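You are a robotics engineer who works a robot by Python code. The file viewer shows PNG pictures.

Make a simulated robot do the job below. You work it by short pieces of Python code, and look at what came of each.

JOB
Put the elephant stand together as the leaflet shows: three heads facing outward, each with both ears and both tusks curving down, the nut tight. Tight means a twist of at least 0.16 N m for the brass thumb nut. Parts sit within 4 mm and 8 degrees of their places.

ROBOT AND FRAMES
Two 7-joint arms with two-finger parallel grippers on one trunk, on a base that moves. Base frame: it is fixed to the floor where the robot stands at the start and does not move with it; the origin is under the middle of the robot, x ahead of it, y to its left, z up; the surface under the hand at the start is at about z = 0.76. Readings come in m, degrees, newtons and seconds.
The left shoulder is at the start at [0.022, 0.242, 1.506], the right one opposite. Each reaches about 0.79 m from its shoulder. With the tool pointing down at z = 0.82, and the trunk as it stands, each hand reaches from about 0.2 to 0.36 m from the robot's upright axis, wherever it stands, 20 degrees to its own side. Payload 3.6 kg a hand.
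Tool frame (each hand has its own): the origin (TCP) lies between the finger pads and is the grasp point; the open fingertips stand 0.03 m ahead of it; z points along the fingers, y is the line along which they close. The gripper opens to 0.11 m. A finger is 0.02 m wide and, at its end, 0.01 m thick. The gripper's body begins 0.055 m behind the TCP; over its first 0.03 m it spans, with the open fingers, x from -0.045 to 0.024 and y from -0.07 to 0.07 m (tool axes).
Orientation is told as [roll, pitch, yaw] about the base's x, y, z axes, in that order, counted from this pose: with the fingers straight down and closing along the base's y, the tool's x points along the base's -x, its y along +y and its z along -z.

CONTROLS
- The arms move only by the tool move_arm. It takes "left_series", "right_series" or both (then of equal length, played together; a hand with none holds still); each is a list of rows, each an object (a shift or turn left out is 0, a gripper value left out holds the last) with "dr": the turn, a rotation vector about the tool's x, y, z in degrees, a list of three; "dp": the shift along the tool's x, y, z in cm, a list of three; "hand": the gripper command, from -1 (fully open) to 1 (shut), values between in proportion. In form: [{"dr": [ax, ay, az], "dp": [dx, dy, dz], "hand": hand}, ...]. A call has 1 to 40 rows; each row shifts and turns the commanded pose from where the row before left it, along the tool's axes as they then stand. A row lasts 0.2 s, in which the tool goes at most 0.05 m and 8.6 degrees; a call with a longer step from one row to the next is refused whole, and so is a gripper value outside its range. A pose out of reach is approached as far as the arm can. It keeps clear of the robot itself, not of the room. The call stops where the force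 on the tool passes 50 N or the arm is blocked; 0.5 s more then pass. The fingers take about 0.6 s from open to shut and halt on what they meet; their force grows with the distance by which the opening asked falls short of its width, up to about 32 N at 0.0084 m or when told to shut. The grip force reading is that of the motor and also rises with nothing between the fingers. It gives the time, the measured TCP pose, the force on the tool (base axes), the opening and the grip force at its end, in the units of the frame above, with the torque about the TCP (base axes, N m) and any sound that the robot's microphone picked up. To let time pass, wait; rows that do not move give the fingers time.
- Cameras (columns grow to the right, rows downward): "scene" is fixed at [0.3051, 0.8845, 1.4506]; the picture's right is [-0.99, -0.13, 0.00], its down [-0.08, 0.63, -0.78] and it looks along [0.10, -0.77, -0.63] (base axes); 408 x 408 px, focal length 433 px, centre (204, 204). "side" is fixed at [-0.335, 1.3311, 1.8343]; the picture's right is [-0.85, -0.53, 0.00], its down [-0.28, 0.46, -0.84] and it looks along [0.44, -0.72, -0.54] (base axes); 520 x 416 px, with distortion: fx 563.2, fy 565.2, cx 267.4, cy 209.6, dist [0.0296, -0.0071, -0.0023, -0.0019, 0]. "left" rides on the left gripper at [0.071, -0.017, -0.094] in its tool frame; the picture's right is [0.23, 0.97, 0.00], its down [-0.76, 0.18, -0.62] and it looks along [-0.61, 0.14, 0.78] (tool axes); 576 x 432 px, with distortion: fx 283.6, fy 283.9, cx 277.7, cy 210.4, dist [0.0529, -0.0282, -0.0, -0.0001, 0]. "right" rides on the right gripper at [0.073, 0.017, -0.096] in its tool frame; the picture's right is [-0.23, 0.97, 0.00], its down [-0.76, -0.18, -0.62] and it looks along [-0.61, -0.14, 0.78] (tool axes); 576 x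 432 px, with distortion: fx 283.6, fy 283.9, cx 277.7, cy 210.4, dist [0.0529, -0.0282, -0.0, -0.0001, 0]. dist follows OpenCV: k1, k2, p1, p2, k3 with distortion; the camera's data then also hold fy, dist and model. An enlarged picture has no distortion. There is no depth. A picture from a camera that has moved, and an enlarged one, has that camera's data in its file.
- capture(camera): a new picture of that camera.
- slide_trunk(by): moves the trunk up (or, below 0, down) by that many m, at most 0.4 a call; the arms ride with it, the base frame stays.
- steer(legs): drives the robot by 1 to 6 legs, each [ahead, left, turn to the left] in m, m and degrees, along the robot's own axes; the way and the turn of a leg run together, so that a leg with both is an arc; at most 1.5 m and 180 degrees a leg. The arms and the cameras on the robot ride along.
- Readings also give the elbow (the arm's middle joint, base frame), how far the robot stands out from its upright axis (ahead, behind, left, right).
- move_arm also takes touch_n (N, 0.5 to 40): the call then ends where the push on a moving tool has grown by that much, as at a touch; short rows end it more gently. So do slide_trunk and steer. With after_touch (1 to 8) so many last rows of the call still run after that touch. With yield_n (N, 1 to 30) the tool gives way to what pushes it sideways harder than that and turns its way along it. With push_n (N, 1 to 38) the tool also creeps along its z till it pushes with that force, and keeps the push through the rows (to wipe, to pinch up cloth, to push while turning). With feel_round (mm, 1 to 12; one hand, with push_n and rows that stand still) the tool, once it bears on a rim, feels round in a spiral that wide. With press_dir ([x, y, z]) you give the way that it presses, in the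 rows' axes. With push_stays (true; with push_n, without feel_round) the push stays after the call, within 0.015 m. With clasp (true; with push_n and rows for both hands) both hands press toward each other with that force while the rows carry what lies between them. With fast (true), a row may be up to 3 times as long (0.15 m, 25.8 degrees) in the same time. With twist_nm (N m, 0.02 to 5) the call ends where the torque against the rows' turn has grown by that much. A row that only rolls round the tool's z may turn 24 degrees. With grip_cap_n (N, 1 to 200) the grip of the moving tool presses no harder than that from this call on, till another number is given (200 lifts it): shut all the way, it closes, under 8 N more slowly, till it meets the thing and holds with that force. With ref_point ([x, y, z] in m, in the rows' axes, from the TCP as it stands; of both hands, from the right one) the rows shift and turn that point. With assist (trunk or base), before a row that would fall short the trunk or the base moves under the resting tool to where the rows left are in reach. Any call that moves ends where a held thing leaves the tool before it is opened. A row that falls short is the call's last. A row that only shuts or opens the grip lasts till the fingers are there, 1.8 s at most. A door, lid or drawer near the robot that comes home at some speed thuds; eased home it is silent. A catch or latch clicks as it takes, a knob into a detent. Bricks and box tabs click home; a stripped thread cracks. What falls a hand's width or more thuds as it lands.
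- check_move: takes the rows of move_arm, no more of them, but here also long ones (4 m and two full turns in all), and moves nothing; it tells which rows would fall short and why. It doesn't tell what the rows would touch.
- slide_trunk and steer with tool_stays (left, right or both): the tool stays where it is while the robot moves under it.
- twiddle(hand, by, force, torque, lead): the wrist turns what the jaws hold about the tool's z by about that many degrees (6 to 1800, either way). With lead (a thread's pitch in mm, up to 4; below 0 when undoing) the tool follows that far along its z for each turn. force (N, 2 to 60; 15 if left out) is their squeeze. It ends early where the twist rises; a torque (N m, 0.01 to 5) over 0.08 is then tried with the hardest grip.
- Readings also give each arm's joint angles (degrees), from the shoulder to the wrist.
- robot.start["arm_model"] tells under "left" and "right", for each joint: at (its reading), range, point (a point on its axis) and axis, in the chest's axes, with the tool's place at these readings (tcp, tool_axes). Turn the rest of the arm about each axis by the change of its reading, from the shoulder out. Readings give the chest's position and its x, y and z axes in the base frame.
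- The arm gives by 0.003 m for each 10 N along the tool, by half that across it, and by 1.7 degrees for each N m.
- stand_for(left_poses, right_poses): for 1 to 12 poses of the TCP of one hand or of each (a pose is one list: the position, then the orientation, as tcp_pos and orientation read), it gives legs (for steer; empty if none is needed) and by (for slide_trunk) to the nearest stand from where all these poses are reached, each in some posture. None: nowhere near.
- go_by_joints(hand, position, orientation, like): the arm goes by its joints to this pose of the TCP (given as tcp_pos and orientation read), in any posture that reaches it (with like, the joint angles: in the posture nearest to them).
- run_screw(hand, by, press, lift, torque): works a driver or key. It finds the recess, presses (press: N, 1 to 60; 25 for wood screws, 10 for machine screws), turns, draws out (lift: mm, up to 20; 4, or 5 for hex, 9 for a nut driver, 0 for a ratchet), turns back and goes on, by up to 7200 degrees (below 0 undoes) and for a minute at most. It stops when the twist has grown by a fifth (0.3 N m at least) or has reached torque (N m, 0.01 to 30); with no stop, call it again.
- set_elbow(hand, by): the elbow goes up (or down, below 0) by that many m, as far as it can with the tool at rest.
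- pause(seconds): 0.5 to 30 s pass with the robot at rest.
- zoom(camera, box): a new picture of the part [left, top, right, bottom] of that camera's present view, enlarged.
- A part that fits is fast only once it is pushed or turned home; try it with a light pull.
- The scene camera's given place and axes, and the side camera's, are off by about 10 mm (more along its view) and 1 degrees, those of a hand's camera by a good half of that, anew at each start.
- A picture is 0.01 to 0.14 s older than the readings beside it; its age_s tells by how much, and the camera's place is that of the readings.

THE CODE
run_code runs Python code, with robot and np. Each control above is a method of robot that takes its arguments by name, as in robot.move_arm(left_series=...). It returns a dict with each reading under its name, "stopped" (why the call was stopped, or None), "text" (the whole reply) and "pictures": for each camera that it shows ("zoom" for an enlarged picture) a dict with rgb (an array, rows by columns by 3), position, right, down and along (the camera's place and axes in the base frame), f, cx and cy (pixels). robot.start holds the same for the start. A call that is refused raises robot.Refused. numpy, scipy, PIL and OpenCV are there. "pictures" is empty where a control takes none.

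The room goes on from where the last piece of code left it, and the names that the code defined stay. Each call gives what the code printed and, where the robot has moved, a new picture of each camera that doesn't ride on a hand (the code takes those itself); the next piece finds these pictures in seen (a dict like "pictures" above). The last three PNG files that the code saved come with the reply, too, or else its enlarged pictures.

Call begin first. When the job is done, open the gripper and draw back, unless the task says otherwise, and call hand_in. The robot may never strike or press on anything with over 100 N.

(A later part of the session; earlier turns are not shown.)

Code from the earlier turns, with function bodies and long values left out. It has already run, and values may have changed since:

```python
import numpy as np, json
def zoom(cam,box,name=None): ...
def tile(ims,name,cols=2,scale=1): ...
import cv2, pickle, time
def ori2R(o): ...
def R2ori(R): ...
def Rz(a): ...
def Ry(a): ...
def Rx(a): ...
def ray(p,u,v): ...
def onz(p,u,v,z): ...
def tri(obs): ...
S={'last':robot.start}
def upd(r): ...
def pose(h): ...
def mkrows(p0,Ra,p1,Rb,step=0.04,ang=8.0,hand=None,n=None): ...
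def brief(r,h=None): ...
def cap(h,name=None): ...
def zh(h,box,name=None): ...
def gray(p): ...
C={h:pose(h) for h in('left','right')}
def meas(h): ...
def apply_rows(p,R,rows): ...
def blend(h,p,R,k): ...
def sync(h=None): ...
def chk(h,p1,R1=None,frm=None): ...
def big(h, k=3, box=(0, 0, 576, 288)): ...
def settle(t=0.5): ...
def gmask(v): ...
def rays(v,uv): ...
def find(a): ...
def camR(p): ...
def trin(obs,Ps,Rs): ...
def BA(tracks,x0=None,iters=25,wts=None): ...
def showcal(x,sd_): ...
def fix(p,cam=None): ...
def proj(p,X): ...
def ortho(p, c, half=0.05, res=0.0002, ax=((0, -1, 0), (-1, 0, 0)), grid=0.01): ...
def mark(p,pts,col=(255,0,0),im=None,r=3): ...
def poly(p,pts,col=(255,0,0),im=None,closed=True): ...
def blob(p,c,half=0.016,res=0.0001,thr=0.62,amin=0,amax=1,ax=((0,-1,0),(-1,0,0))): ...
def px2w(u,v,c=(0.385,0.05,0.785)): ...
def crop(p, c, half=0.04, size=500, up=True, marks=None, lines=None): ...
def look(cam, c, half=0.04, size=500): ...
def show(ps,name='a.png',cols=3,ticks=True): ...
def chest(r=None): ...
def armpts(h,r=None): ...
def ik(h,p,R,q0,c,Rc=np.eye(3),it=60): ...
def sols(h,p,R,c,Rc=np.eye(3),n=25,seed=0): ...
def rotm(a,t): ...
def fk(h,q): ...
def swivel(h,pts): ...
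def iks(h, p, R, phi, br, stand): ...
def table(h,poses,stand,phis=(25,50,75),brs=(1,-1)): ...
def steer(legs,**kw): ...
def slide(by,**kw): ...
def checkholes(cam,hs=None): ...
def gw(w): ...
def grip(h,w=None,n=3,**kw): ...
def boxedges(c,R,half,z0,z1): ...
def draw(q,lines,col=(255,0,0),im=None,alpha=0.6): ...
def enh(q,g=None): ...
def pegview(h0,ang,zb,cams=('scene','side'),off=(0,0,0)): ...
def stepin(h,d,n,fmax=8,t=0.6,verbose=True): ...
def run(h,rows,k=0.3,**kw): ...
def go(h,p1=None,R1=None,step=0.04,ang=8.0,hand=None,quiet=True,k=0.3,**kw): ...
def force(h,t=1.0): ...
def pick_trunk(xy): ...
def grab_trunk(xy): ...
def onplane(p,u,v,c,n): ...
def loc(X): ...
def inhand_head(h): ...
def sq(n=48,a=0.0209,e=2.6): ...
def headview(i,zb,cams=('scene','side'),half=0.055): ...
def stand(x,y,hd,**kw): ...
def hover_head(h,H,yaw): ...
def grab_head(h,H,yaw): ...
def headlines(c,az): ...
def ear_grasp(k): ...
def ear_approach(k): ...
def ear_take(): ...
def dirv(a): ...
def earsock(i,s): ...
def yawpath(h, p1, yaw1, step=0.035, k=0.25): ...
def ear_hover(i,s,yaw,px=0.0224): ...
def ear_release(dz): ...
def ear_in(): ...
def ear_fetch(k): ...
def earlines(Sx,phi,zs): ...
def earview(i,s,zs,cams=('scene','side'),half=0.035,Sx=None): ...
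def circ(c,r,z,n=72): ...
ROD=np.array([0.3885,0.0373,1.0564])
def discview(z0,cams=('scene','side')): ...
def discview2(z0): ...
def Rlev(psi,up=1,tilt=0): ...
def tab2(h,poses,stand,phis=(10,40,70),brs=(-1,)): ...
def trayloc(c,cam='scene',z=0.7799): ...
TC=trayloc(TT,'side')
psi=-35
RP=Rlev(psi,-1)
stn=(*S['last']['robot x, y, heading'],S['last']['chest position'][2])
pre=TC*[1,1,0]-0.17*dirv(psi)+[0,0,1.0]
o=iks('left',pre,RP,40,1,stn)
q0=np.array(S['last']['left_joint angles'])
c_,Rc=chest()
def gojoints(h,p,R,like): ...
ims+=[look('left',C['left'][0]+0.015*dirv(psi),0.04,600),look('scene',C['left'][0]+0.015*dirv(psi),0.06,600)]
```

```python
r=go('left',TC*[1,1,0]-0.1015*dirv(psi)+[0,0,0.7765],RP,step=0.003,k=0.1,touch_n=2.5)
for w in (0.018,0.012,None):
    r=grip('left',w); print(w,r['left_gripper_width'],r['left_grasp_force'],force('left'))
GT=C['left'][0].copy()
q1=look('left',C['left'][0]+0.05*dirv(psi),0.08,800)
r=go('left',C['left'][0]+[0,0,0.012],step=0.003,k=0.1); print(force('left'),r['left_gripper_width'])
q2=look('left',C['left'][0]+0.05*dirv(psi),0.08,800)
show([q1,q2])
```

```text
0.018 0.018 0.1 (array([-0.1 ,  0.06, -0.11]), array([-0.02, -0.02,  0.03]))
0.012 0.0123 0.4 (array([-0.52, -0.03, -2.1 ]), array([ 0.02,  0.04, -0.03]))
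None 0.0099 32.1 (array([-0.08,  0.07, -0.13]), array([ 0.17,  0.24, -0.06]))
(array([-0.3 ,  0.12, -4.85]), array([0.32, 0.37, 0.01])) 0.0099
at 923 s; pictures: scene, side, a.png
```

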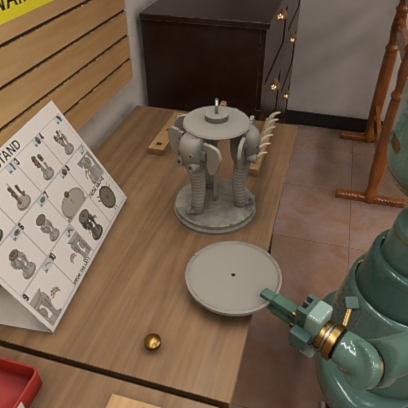

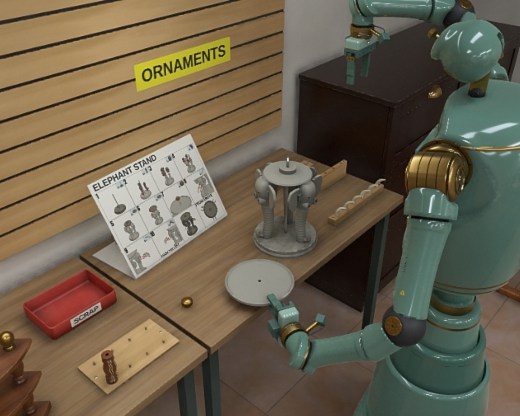

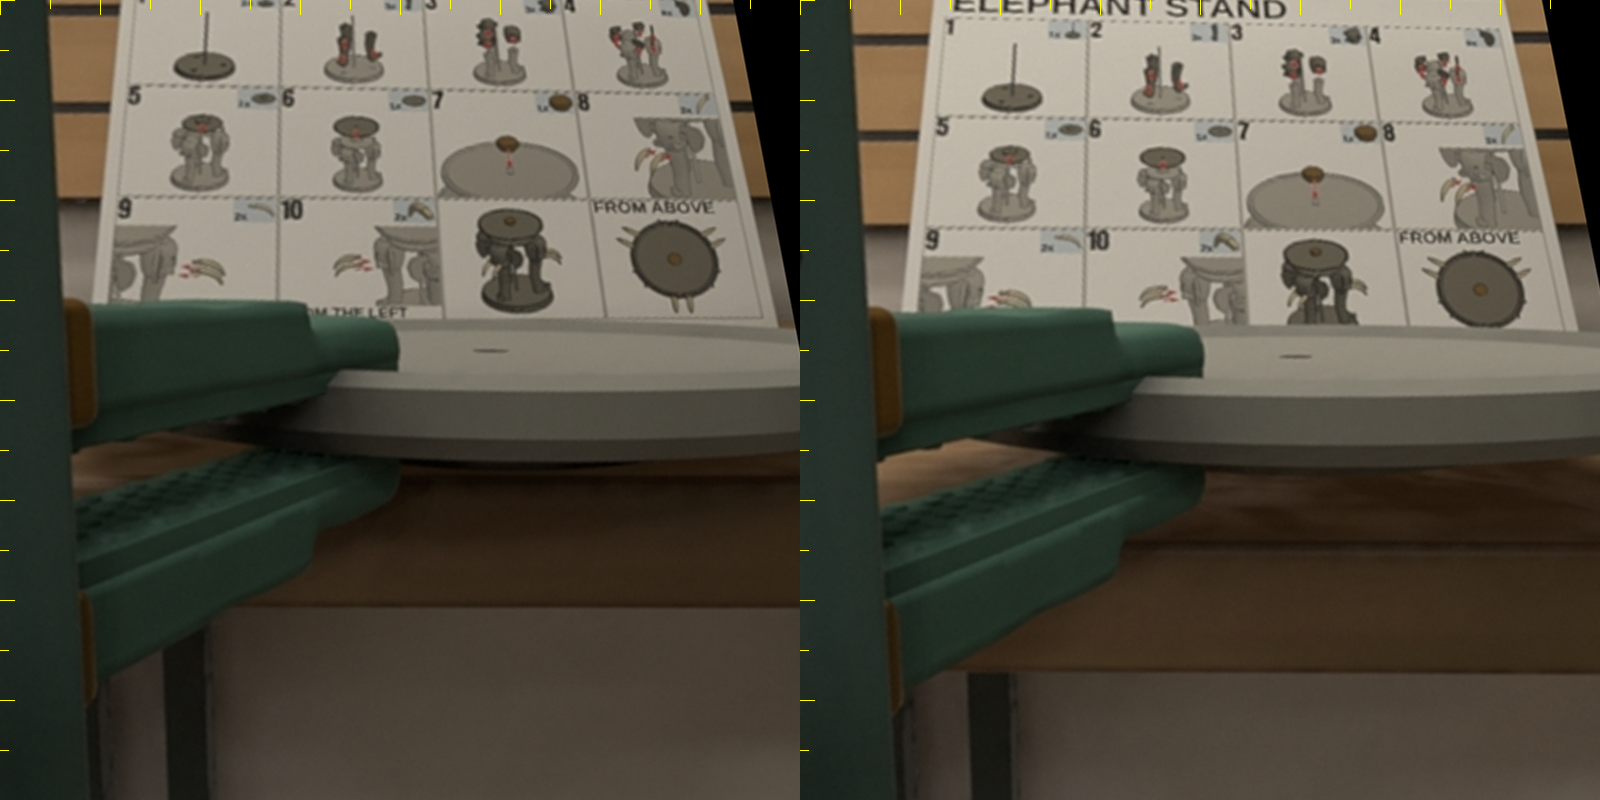

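```python
r=go('left',C['left'][0]+[0.0,0.0,0.02],step=0.005,k=0.1); a=force('left',4); brief(S['last'],'left')
q3=look('left',C['left'][0]+0.05*dirv(psi),0.08,800)
print(chk('left',C['left'][0]+[0.03,0,0.0]))
r=go('left',C['left'][0]+[0.03,0.0,0.05],step=0.008,k=0.1)
slide(0.24); a=force('left',1); brief(S['last']); print(S['last']['left_joint angles'])
q4=look('left',C['left'][0]+0.05*dirv(psi),0.08,800)
show([q3,q4])
```

```text
left p [0.2411 0.3497 0.8071] o [-90.4, 0.2, 54.7] F [0.2, 0.4, -5.0] T [0.3, 0.4, 0.0] w 0.0099 g 32.3 stop None
every row is in reach
chest [-0.1487, 0.0379, 1.4913] [-0.607, 0.156] None
left p [0.2727 0.3497 1.0986] o [-90.2, 0.0, 54.9] F [-0.4, -0.2, -4.3] T [0.31, 0.45, 0.01] w 0.0099 g 31.6 stop None
right p [ 0.3046 -0.2247  1.4962] o [-0.2, 0.2, -5.2] F [0.4, 0.2, 0.4] T [-0.01, 0.0, 0.0] w 0.0744 g 0.1 stop None
[-2.8, 47.5, -31.1, 80.3, 0.4, 43.6, 106.7]
at 934 s; pictures: scene, side, a.png
```

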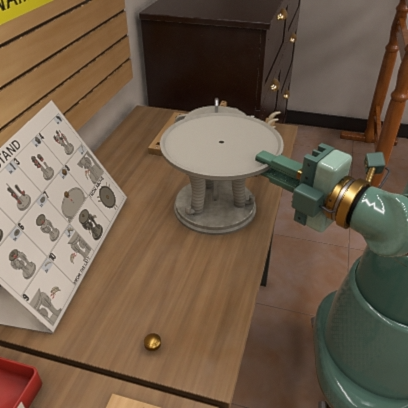

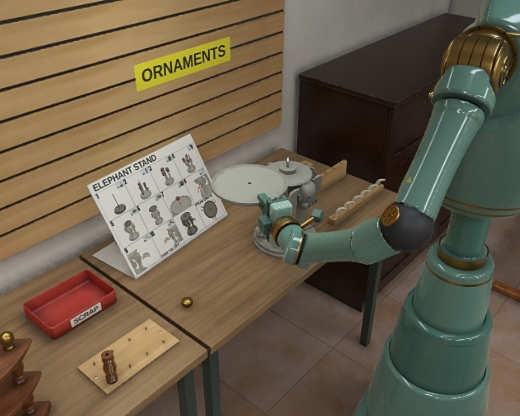

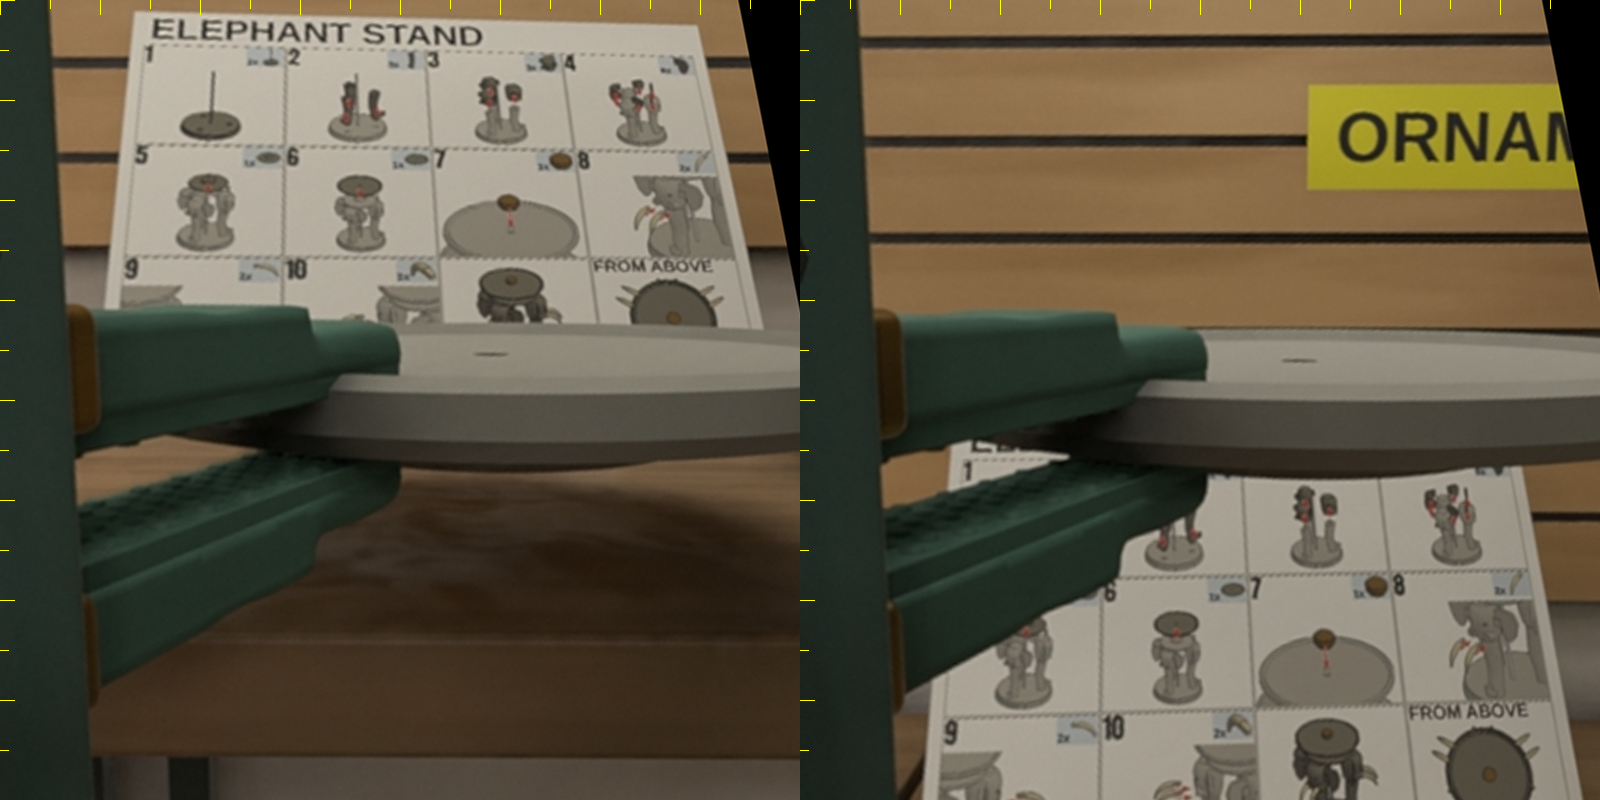

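```python
def findhole(cam,c,half=0.03):
    q=look(cam,c,half,500); g=cv2.GaussianBlur(q['rgb'].astype(np.float32).mean(2),(0,0),5); g0=g[150:350,150:350]; v,u=np.unravel_index(np.argmin(g0),g0.shape)
    X=onz(q,u+150,v+150,c[2]); o=blob(q['raw'],X,half=0.012)
    return (q['raw'],*proj(q['raw'],o[0])[0]),o
def trayhole():
    p_,R_=C['left']; c=p_+0.1015*R_[:,2]+[0,0,0.002]
    a,oa=findhole('scene',c); b,ob=findhole('side',c); X,r_=tri([a,b]); return X,r_,a,b
X,r_,a,b=trayhole(); print(X,r_*1000,(X-C['left'][0])@C['left'][1]*1000,C['left'][0],meas('left')[0])
def rimfit(X,cams=('scene','side')):
    # fit the plane of the rim: outer top edge, far half, in both cameras
    qs_=[enh(look(c,X,0.11,900)) for c in cams]
    return qs_
qs_=rimfit(X); show([draw(q,[circ(X,0.098,X[2]+0.0022),circ(X,0.098,X[2]-0.005)])[180:720] for q in qs_],cols=1)
for ps in(-50,-60,-70):
    print(chk('left',ROD*[1,1,0]-0.1015*dirv(ps)+[0,0,1.04],Rlev(ps,-1),frm=[(ROD*[1,1,0]-0.1015*dirv(ps)+[0,0,1.098],Rlev(ps,-1))]))
```

```text
[0.35666757 0.29140411 1.10288483] [0.05029561 0.05029561] [ -0.18144531  -4.32942077 102.01440607] [0.2729 0.3496 1.0982] [0.2727 0.3497 1.0986]
every row is in reach
every row is in reach
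left hand would fall short: row 5 (row 5: the arm is stretched; short by 0.016 m and 0.0 degrees; the last pose is in reach with the trunk moved by -0.1 m; with assist the robot looks for a place from which the rows are in reach)
at 934 s; pictures: scene, side, a.png
```

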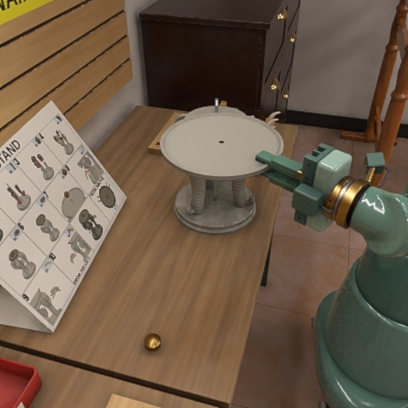

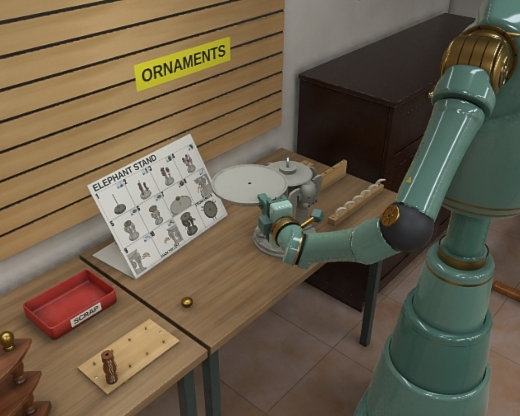

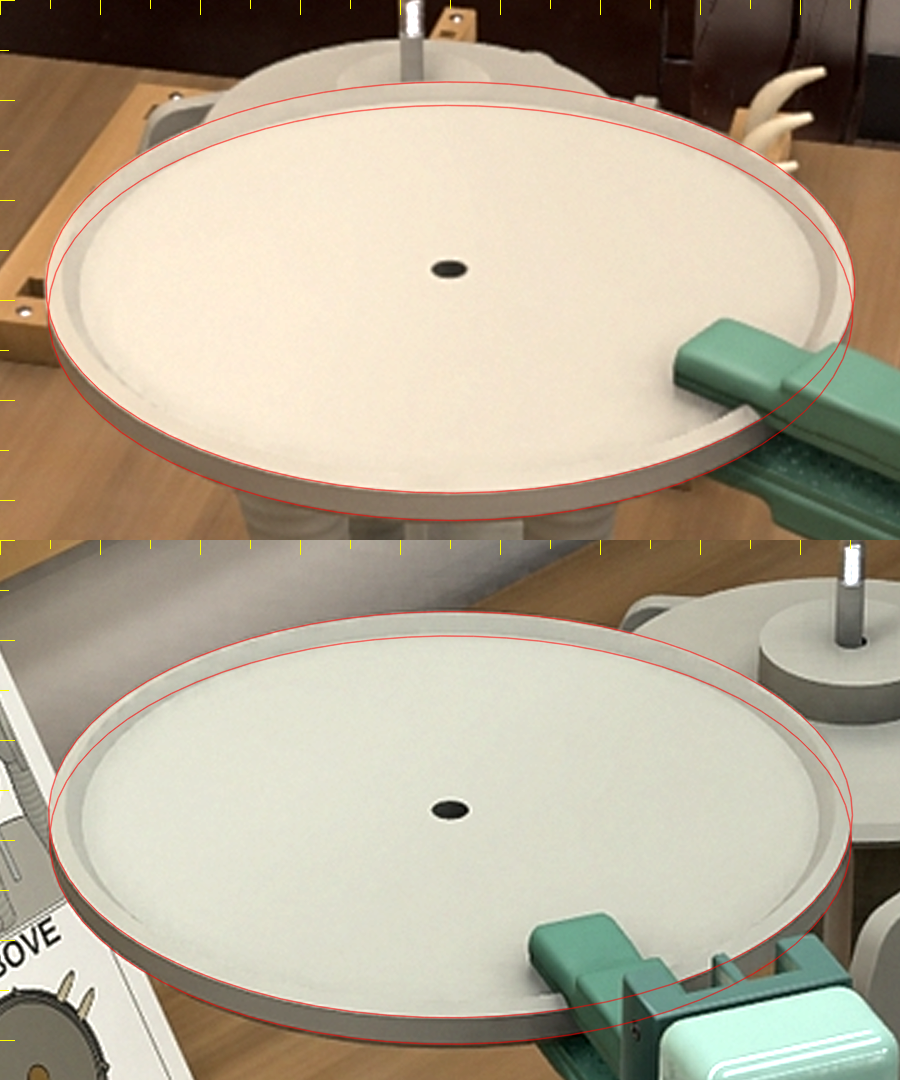

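```python
HT=(X-C['left'][0])@C['left'][1]
Qr=[enh(look(c,ROD,0.012,400)) for c in('scene','side')]
show([draw(q,[circ(ROD,0.0032,ROD[2]),circ(ROD,0.004,ROD[2]-0.0015),circ(ROD,0.004,ROD[2]-0.014)]) for q in Qr],'b.png')
stand(-0.11,-0.04,0,tool_stays='left'); brief(S['last'],'left'); print(S['last']['left_joint angles'],S['last']['left_elbow'])
ps=-52; RT=Rlev(ps,-1); tg=ROD-RT@HT
t=chk('left',tg*[1,1,0]+[0,0,1.038],RT,frm=[(tg*[1,1,0]+[0,0,1.098],RT)]); print(t); assert t.startswith('every')
r=go('left',tg*[1,1,0]+[0,0,1.098],RT,step=0.012,ang=2,k=0.4); print(r['left_joint angles'],r['left_elbow'])
r=go('left',tg*[1,1,0]+[0,0,1.079],RT,step=0.005,k=0.3,touch_n=3); settle(); brief(S['last'],'left')
X,r_,a,b=trayhole(); print(X,r_*1000,((X-ROD)*1000).round(1),C['left'][0])
qs_=rimfit(X); show([draw(q,[circ(X,0.098,X[2]+0.0022),circ(X,0.098,X[2]-0.005)])[180:720] for q in qs_],cols=1)
```

```text
stand [-0.1107, -0.0403, -0.3] [-0.1085, -0.0372, 1.4926] None
left p [0.2705 0.35   1.098 ] o [-90.2, 0.0, 54.9] F [0.1, -0.7, -4.8] T [0.29, 0.43, 0.01] w 0.0099 g 31.8 stop None
[-9.1, 54.9, -28.7, 75.2, -0.4, 58.1, 104.5] [-0.0932, 0.4533, 1.3002]
every row is in reach
[13.2, 39.2, -49.7, 80.4, -8.3, 37.6, 113.8] [-0.0133, 0.3842, 1.2485]
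left p [0.3258 0.1177 1.0791] o [-89.9, 0.1, 38.2] F [0.5, 0.3, -4.7] T [0.43, 0.3, 0.0] w 0.0099 g 32.2 stop None
[0.38987213 0.03828061 1.08298081] [0.04264987 0.04264987] [ 1.4  1.  26.6] [0.32571548 0.11761372 1.07909   ]
at 943 s; pictures: scene, side, b.png, a.png
```

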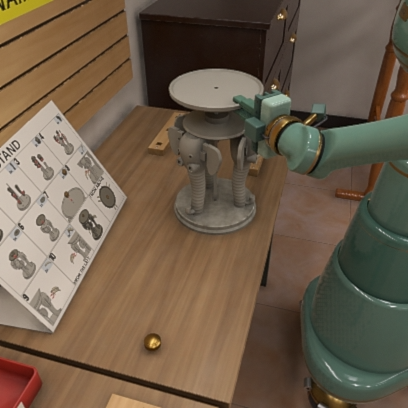

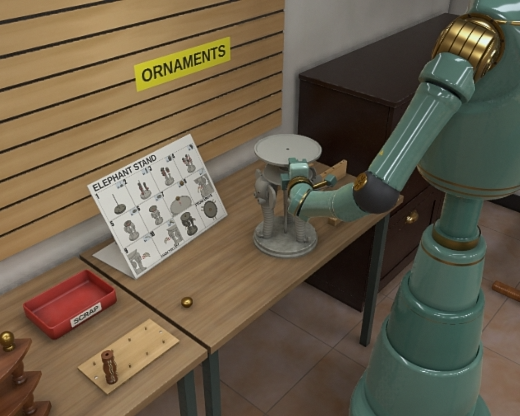

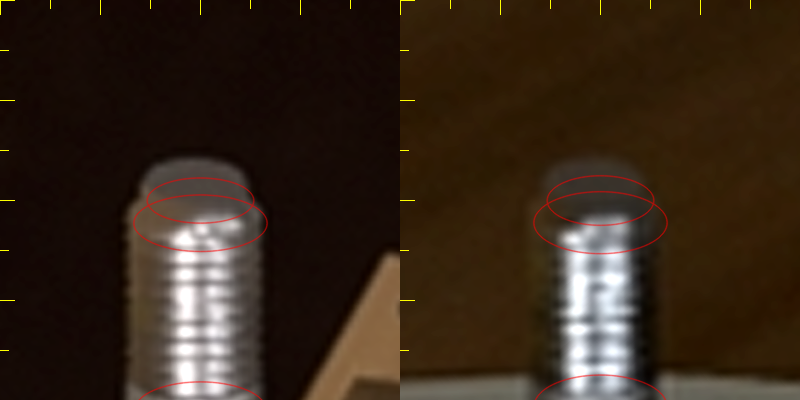

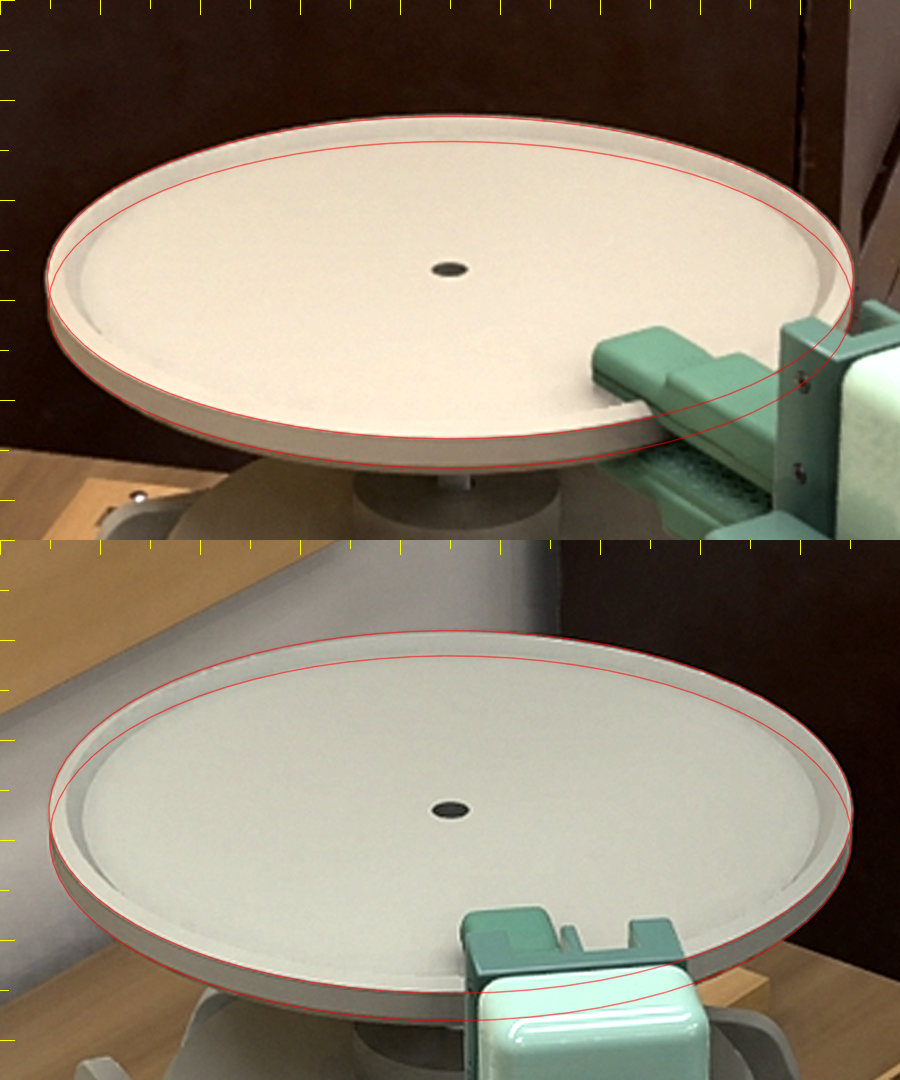

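```python
RODC=ROD+[0.0003,0.0001,0.001]
e=(X-RODC)*[1,1,0]
go('left',C['left'][0]-e+[0,0,-0.003],k=0); settle()
for it in range(4):
    X,r_,a,b=trayhole(); e=(X-RODC); print((e*1000).round(2))
    if np.linalg.norm(e[:2])<0.0006: break
    go('left',C['left'][0]-e*[0.7,0.7,0],k=0); settle()
ok=stepin('left',[0,0,-0.0035],3,fmax=-1.5)
print(ok); X,r_,a,b=trayhole(); print(((X-RODC)*1000).round(2))
```

```text
[2.000e-02 1.400e-01 2.256e+01]
[ 325.5  116.6 1072.7] cmd [ 324.6  116.7 1072.6] F [ 0.02  0.06 -4.85] T [0.38 0.3  0.  ] 0.0099 []
[ 323.7  116.2 1068.9] cmd [ 324.6  116.7 1069.1] F [-0.05  0.45 -4.81] T [0.44 0.29 0.06] 0.0099 []
[ 324.4  115.5 1065.2] cmd [ 324.6  116.7 1065.6] F [ 0.01  0.56 -4.84] T [0.43 0.28 0.03] 0.0099 []
True
[-0.03 -0.69 12.57]
at 948 s; pictures: scene, side, 1507_zoom.png, 1514_zoom.png, 1515_zoom.png
```

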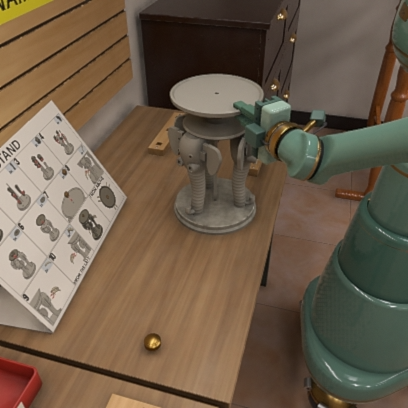

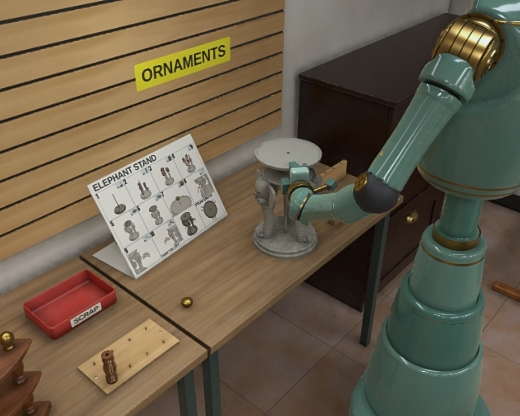

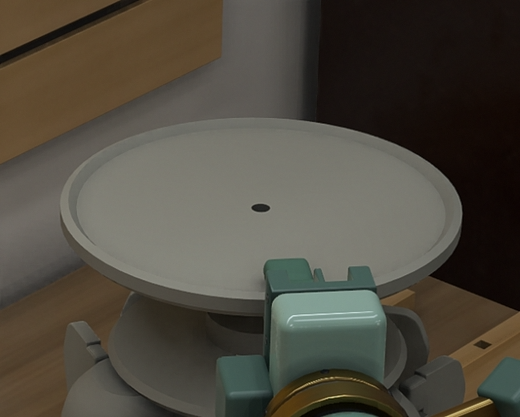

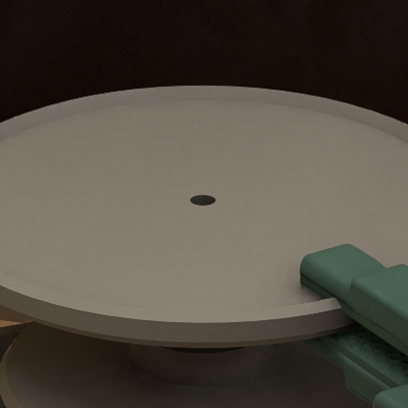

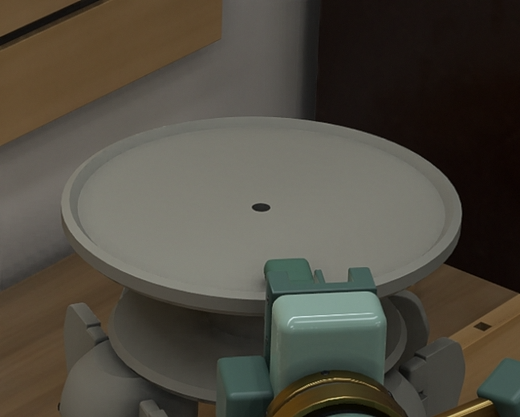

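```python
print(C['left'], meas('left'))
print(force('left',0.5))
```

```text
(array([0.32464335, 0.11673311, 1.06559   ]), array([[-7.87365692e-01, -7.35163986e-04,  6.16485788e-01],
       [-6.16486004e-01,  8.85742449e-05, -7.87365861e-01],
       [ 5.24238262e-04, -9.99999726e-01, -5.22958629e-04]])) (array([0.3244, 0.1155, 1.0652]), array([[-7.84775175e-01, -1.36969246e-03,  6.19779032e-01],
       [-6.19778088e-01, -1.08171792e-03, -7.84776371e-01],
       [ 1.74532837e-03, -9.99998477e-01, -2.22044605e-16]]))
(array([-0.13,  0.39, -5.1 ]), array([0.37, 0.28, 0.02]))
at 948 s; pictures: scene, side
```

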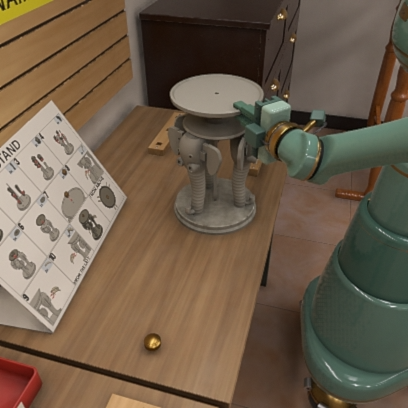

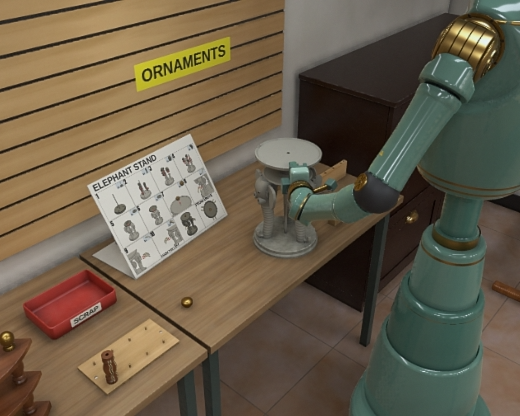

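```python
ok=stepin('left',[0,0,-0.003],7,fmax=-2.5)
print(ok)
a=look('scene',[0.3887,0.0373,1.02],0.12,700); b=look('side',[0.3887,0.0373,1.02],0.12,700)
show([a,b],'t.png',2)
```

```text
[ 324.7  115.9 1061.2] cmd [ 324.6  116.7 1062.6] F [ 0.12  0.88 -5.14] T [0.43 0.29 0.11] 0.0099 []
[ 324.1  116.4 1059.6] cmd [ 324.6  116.7 1059.6] F [ 0.02  1.98 -3.44] T [0.32 0.21 0.13] 0.0099 []
[ 324.3  117.  1057.7] cmd [ 324.6  116.7 1056.6] F [-0.74  1.27  0.15] T [-0.02 -0.04  0.03] 0.0099 []
False
at 951 s; pictures: scene, side, t.png
```

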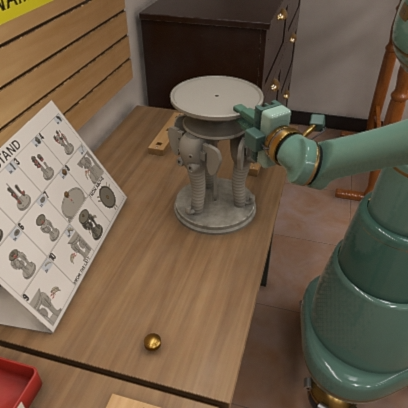

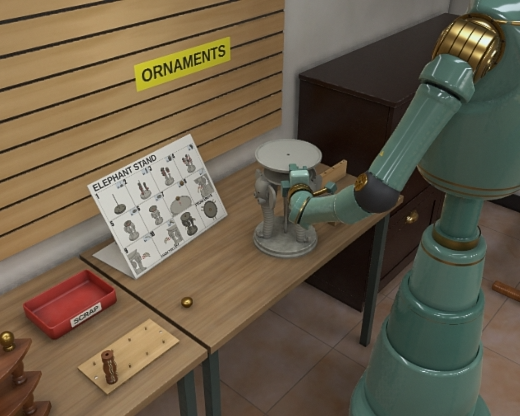

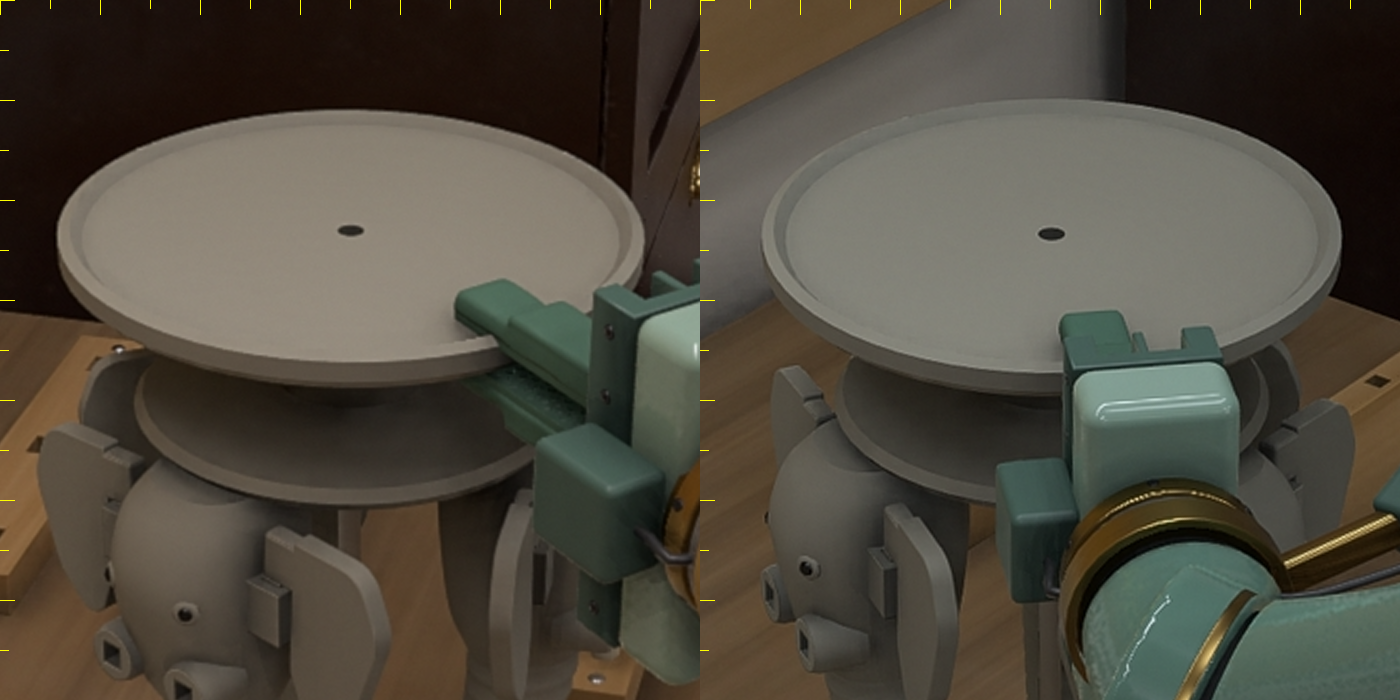

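```python
a=look('left',[0.3887,0.0373,1.035],0.05,700)
b=look('scene',[0.3887,0.0373,1.05],0.04,700)
c=look('side',[0.3887,0.0373,1.05],0.04,700)
print(trayhole())
show([enh(a),b,c],'t.png',2)
```

```text
(array([0.38842222, 0.03699657, 1.06473853]), array([9.37193392e-05, 9.37193392e-05]), ({'position': array([0.31029628, 0.89380564, 1.45809413]), 'right': array([-0.99267846, -0.12074086, -0.00333404]), 'down': array([-0.07275815,  0.61976287, -0.78140914]), 'along': array([ 0.09641433, -0.77544544, -0.62401013]), 'f': 2599.0, 'cx': 126.0, 'cy': 840.0, 'age_s': 0.097, 'rgb': array([[[21, 12,  8],
        [21, 12,  6],
        [21, 11,  6],
        ...,
        [26, 16, 10],
        [25, 15,  9],
        [25, 14,  9]],

       [[21, 12,  7],
        [22, 12,  7],
        [22, 12,  7],
        ...,
        [25, 15,  9],
        [24, 14,  8],
        [26, 15,  9]],

       [[22, 13,  7],
        [21, 11,  6],
        [21, 11,  6],
        ...,
        [25, 14,  9],
        [25, 15,  9],
        [25, 14,  8]],

       ...,

       [[54, 51, 43],
        [51, 48, 41],
        [49, 45, 38],
        ...,
        [68, 86, 78],
        [66, 84, 76],
        [67, 85, 76]],

       [[53, 49, 42],
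        [50, 47, 40],
        [50, 47, 41],
        ...,
        [68, 86, 78],
        [67, 86, 78],
        [66, 85, 76]],

       [[54, 50, 43],
        [51, 47, 41],
        [49, 46, 40],
        ...,
        [68, 86, 77],
        [68, 87, 78],
        [68, 87, 77]]], shape=(408, 408, 3), dtype=uint8), 'fixed': True, 'cam': 'scene'}, np.float64(203.02985410129506), np.float64(190.0354757845164)), ({'position': array([-0.32986586,  1.32805355,  1.83170041]), 'right': array([-0.850043  , -0.52660021,  0.01091409]), 'down': array([-0.29499967,  0.45882056, -0.83812821]), 'along': array([ 0.43635088, -0.71566467, -0.54536409]), 'f': 3376.0, 'cx': 136.3, 'cy': 528.2, 'age_s': 0.112, 'rgb': array([[[98, 76, 51],
        [97, 75, 50],
        [97, 76, 50],
        ...,
        [22, 15, 11],
        [25, 17, 14],
        [25, 18, 16]],

       [[97, 75, 49],
        [97, 76, 51],
        [99, 78, 52],
        ...,
        [24, 16, 13],
        [24, 17, 14],
        [23, 16, 14]],

       [[99, 77, 51],
        [98, 77, 51],
        [99, 77, 52],
        ...,
        [22, 14, 11],
        [23, 16, 13],
        [22, 15, 12]],

       ...,

       [[88, 71, 52],
        [85, 68, 49],
        [86, 69, 49],
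        ...,
        [35, 46, 41],
        [37, 49, 44],
        [38, 51, 45]],

       [[87, 70, 50],
        [86, 70, 49],
        [86, 70, 50],
        ...,
        [34, 44, 39],
        [34, 45, 40],
        [36, 49, 43]],

       [[87, 69, 50],
        [87, 70, 50],
        [86, 71, 50],
        ...,
        [33, 43, 39],
        [36, 47, 42],
        [37, 48, 43]]], shape=(417, 520, 3), dtype=uint8), 'fixed': True, 'cam': 'side'}, np.float64(260.5294431144841), np.float64(199.19383813898037)))
at 951 s; pictures: t.png
```

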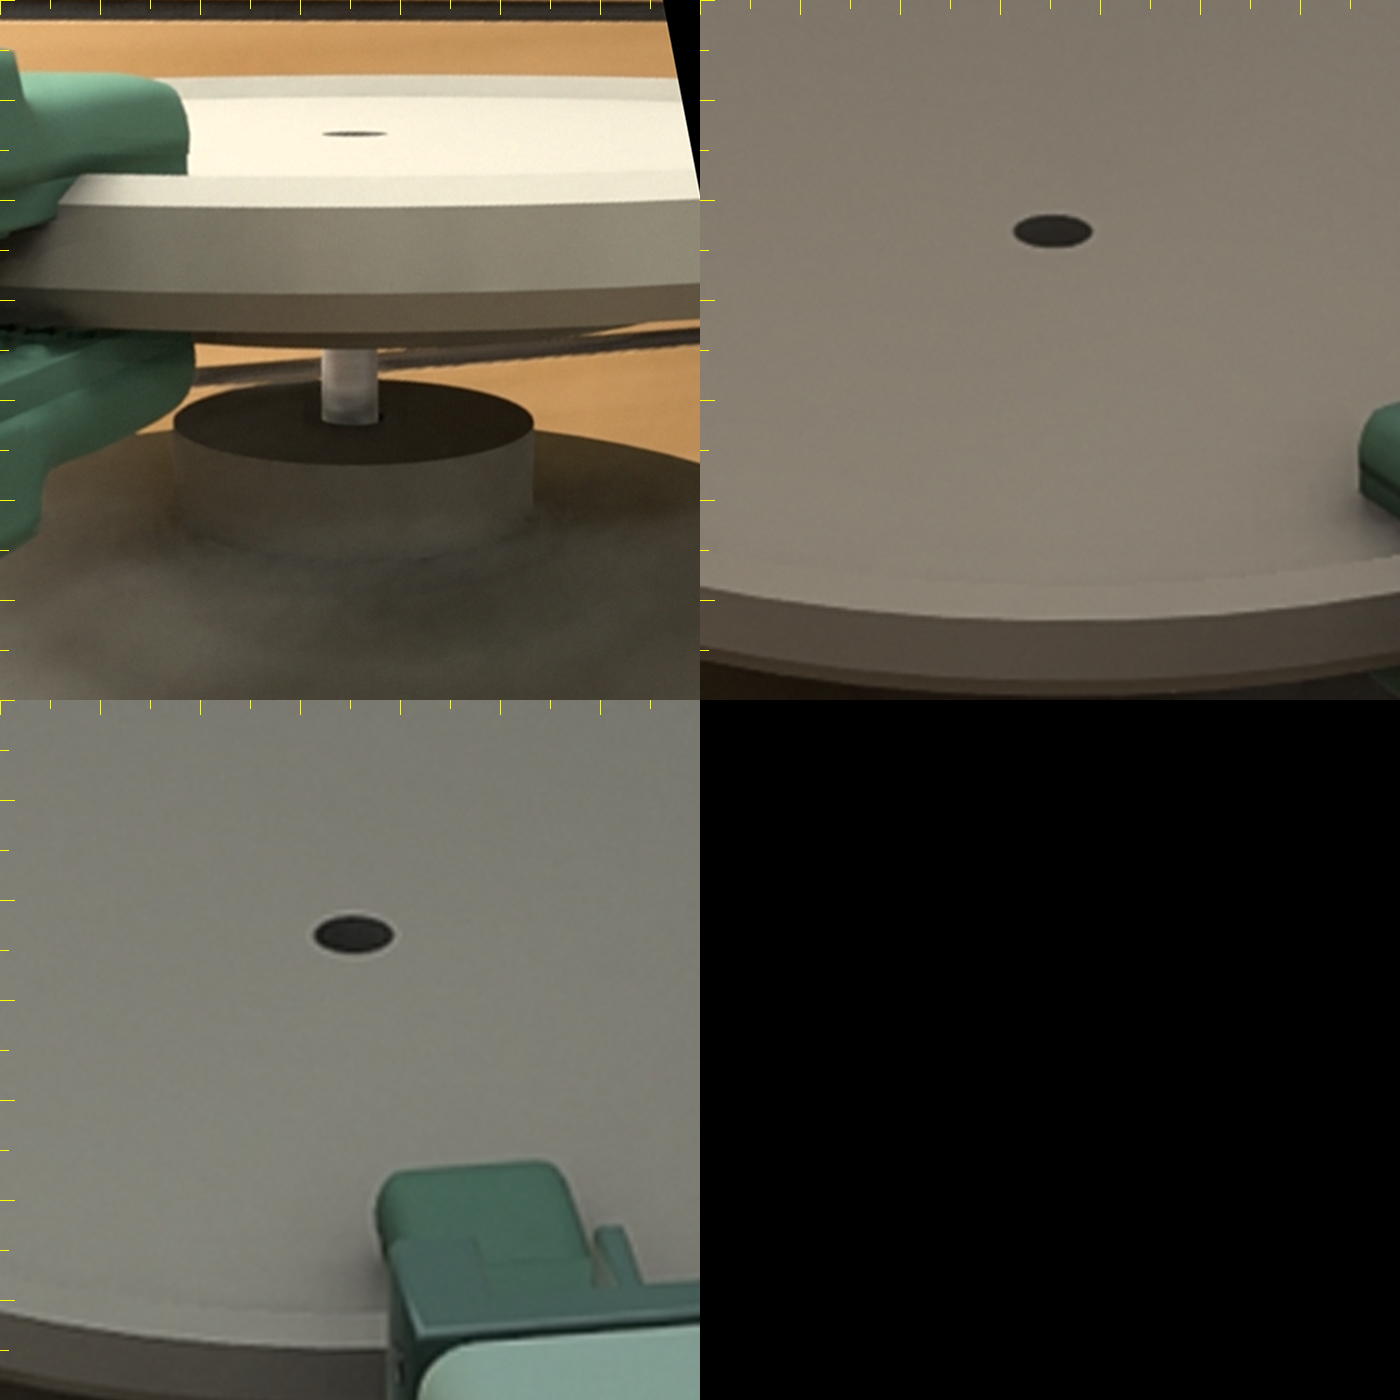

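```python
go('left',C['left'][0]+[0,0,0.004],k=0.0)
print(force('left',0.6), meas('left')[0])
go('left',C['left'][0]+[0.0004,0.0006,0],k=0.0)
print(force('left',0.6), meas('left')[0])
X=trayhole()[0]; print(X*1000,RODC*1000)
a=look('left',[0.3887,0.0373,1.045],0.03,800)
show([enh(a)],'t.png',2)
```

```text
(array([ 0.08,  0.39, -4.68]), array([0.36, 0.29, 0.01])) [0.3243 0.1154 1.0598]
(array([ 0.07,  0.13, -4.97]), array([0.37, 0.3 , 0.  ])) [0.3247 0.1162 1.06  ]
[ 389.2399167    37.01342098 1065.22491202] [ 388.8   37.4 1057.4]
at 954 s; pictures: scene, side, t.png
```

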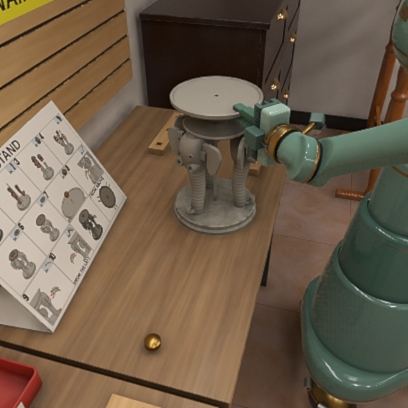

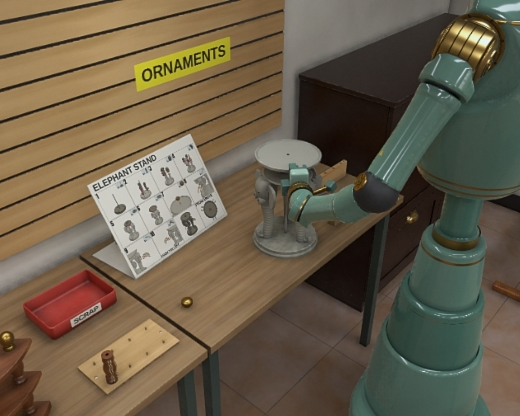

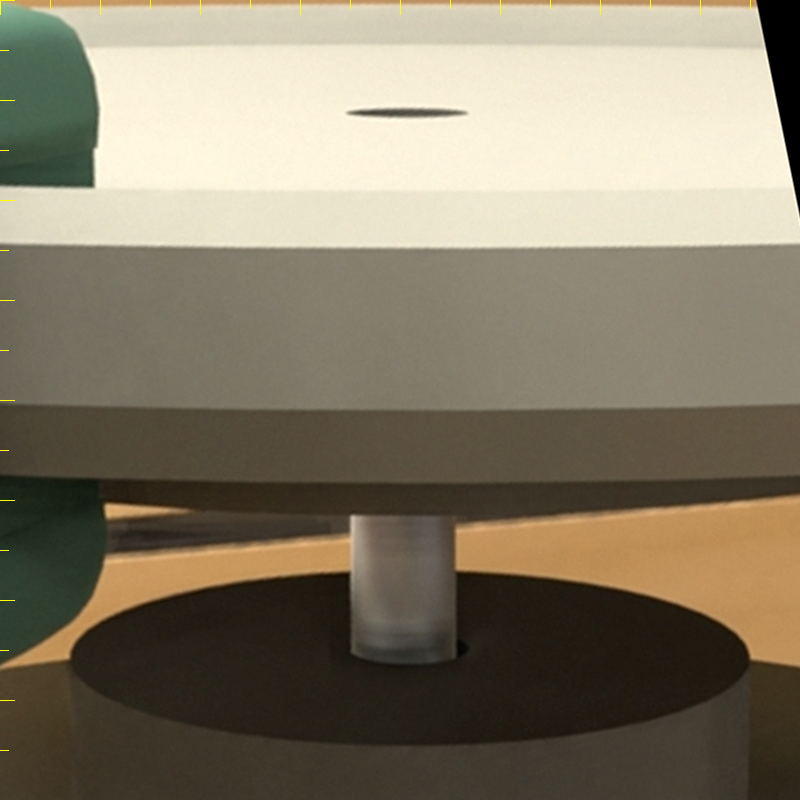

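```python
go('left',C['left'][0]+[-0.0003,0.0004,0],k=0.0)
print(force('left',0.6), meas('left')[0])
X=trayhole()[0]; print(X*1000,RODC*1000)
ok=stepin('left',[0,0,-0.002],5,fmax=-1.5)
X=trayhole()[0]; print(ok,X*1000,RODC*1000)
a=look('left',[0.3887,0.0373,1.045],0.03,800)
show([enh(a)],'t.png',2)
```

```text
(array([-0.02,  0.08, -4.89]), array([ 0.36,  0.33, -0.01])) [0.3245 0.1182 1.0596]
[ 388.8664294    38.07958231 1064.88996415] [ 388.8   37.4 1057.4]
[ 325.2  118.1 1058.4] cmd [ 324.7  117.7 1058.6] F [-0.71  0.41 -1.82] T [ 0.13  0.12 -0.06] 0.0099 []
[ 324.4  117.4 1056. ] cmd [ 324.7  117.7 1056.6] F [ 0.1   0.22 -4.93] T [0.38 0.26 0.02] 0.0099 []
[ 325.   117.6 1054.2] cmd [ 324.7  117.7 1054.6] F [ 0.1   0.01 -4.66] T [0.4  0.3  0.02] 0.0099 []
[ 324.1  118.3 1051.2] cmd [ 324.7  117.7 1052.6] F [-0.82 -0.57 -4.54] T [ 0.36  0.3  -0.09] 0.0099 []
[ 324.9  117.3 1050. ] cmd [ 324.7  117.7 1050.6] F [ 0.02 -0.04 -4.86] T [ 0.39  0.31 -0.02] 0.0099 []
True [ 389.79982848   37.76782151 1055.8824673 ] [ 388.8   37.4 1057.4]
at 961 s; pictures: scene, side, t.png
```

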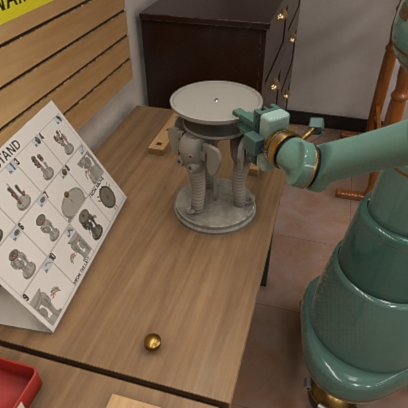

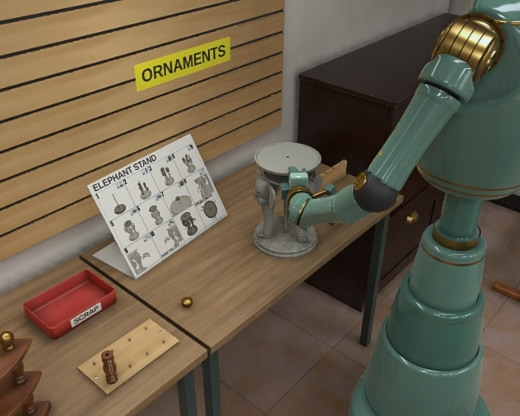

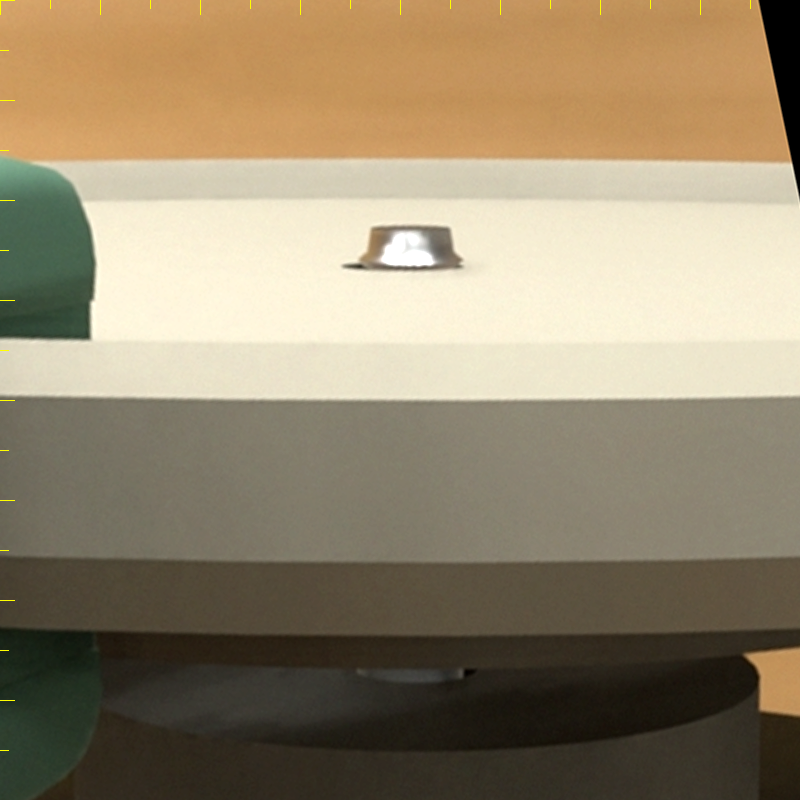

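```python
ok=stepin('left',[0,0,-0.002],10,fmax=-1.0)
print(ok)
a=look('left',[0.3887,0.0373,1.04],0.03,800)
b=look('scene',[0.3887,0.0373,1.02],0.12,800)
show([enh(a),b],'t.png',2)
```

```text
[ 325.3  116.2 1048. ] cmd [ 324.7  117.7 1048.6] F [-1.11  0.06 -5.08] T [ 0.4   0.32 -0.08] 0.0099 []
[ 325.2  115.9 1046.4] cmd [ 324.7  117.7 1046.6] F [-0.2   0.53 -4.45] T [0.38 0.32 0.02] 0.0099 []
[ 324.8  116.6 1044. ] cmd [ 324.7  117.7 1044.6] F [ 0.22  0.1  -4.96] T [ 0.41  0.29 -0.01] 0.0099 []
[ 324.3  116.3 1041.5] cmd [ 324.7  117.7 1042.6] F [ 0.33  0.05 -4.85] T [ 0.4   0.35 -0.02] 0.0099 []
[ 325.4  115.8 1038.7] cmd [ 324.7  117.7 1040.6] F [ 0.48  0.01 -4.18] T [0.36 0.29 0.05] 0.0099 []
[ 324.5  116.  1038.3] cmd [ 324.7  117.7 1038.6] F [ 0.72  0.01 -2.55] T [ 0.27  0.14 -0.01] 0.0099 []
[ 324.1  116.2 1038.9] cmd [ 324.7  117.7 1036.6] F [-0.46  0.7   2.45] T [-0.07 -0.03  0.02] 0.0099 []
False
at 968 s; pictures: scene, side, t.png
```

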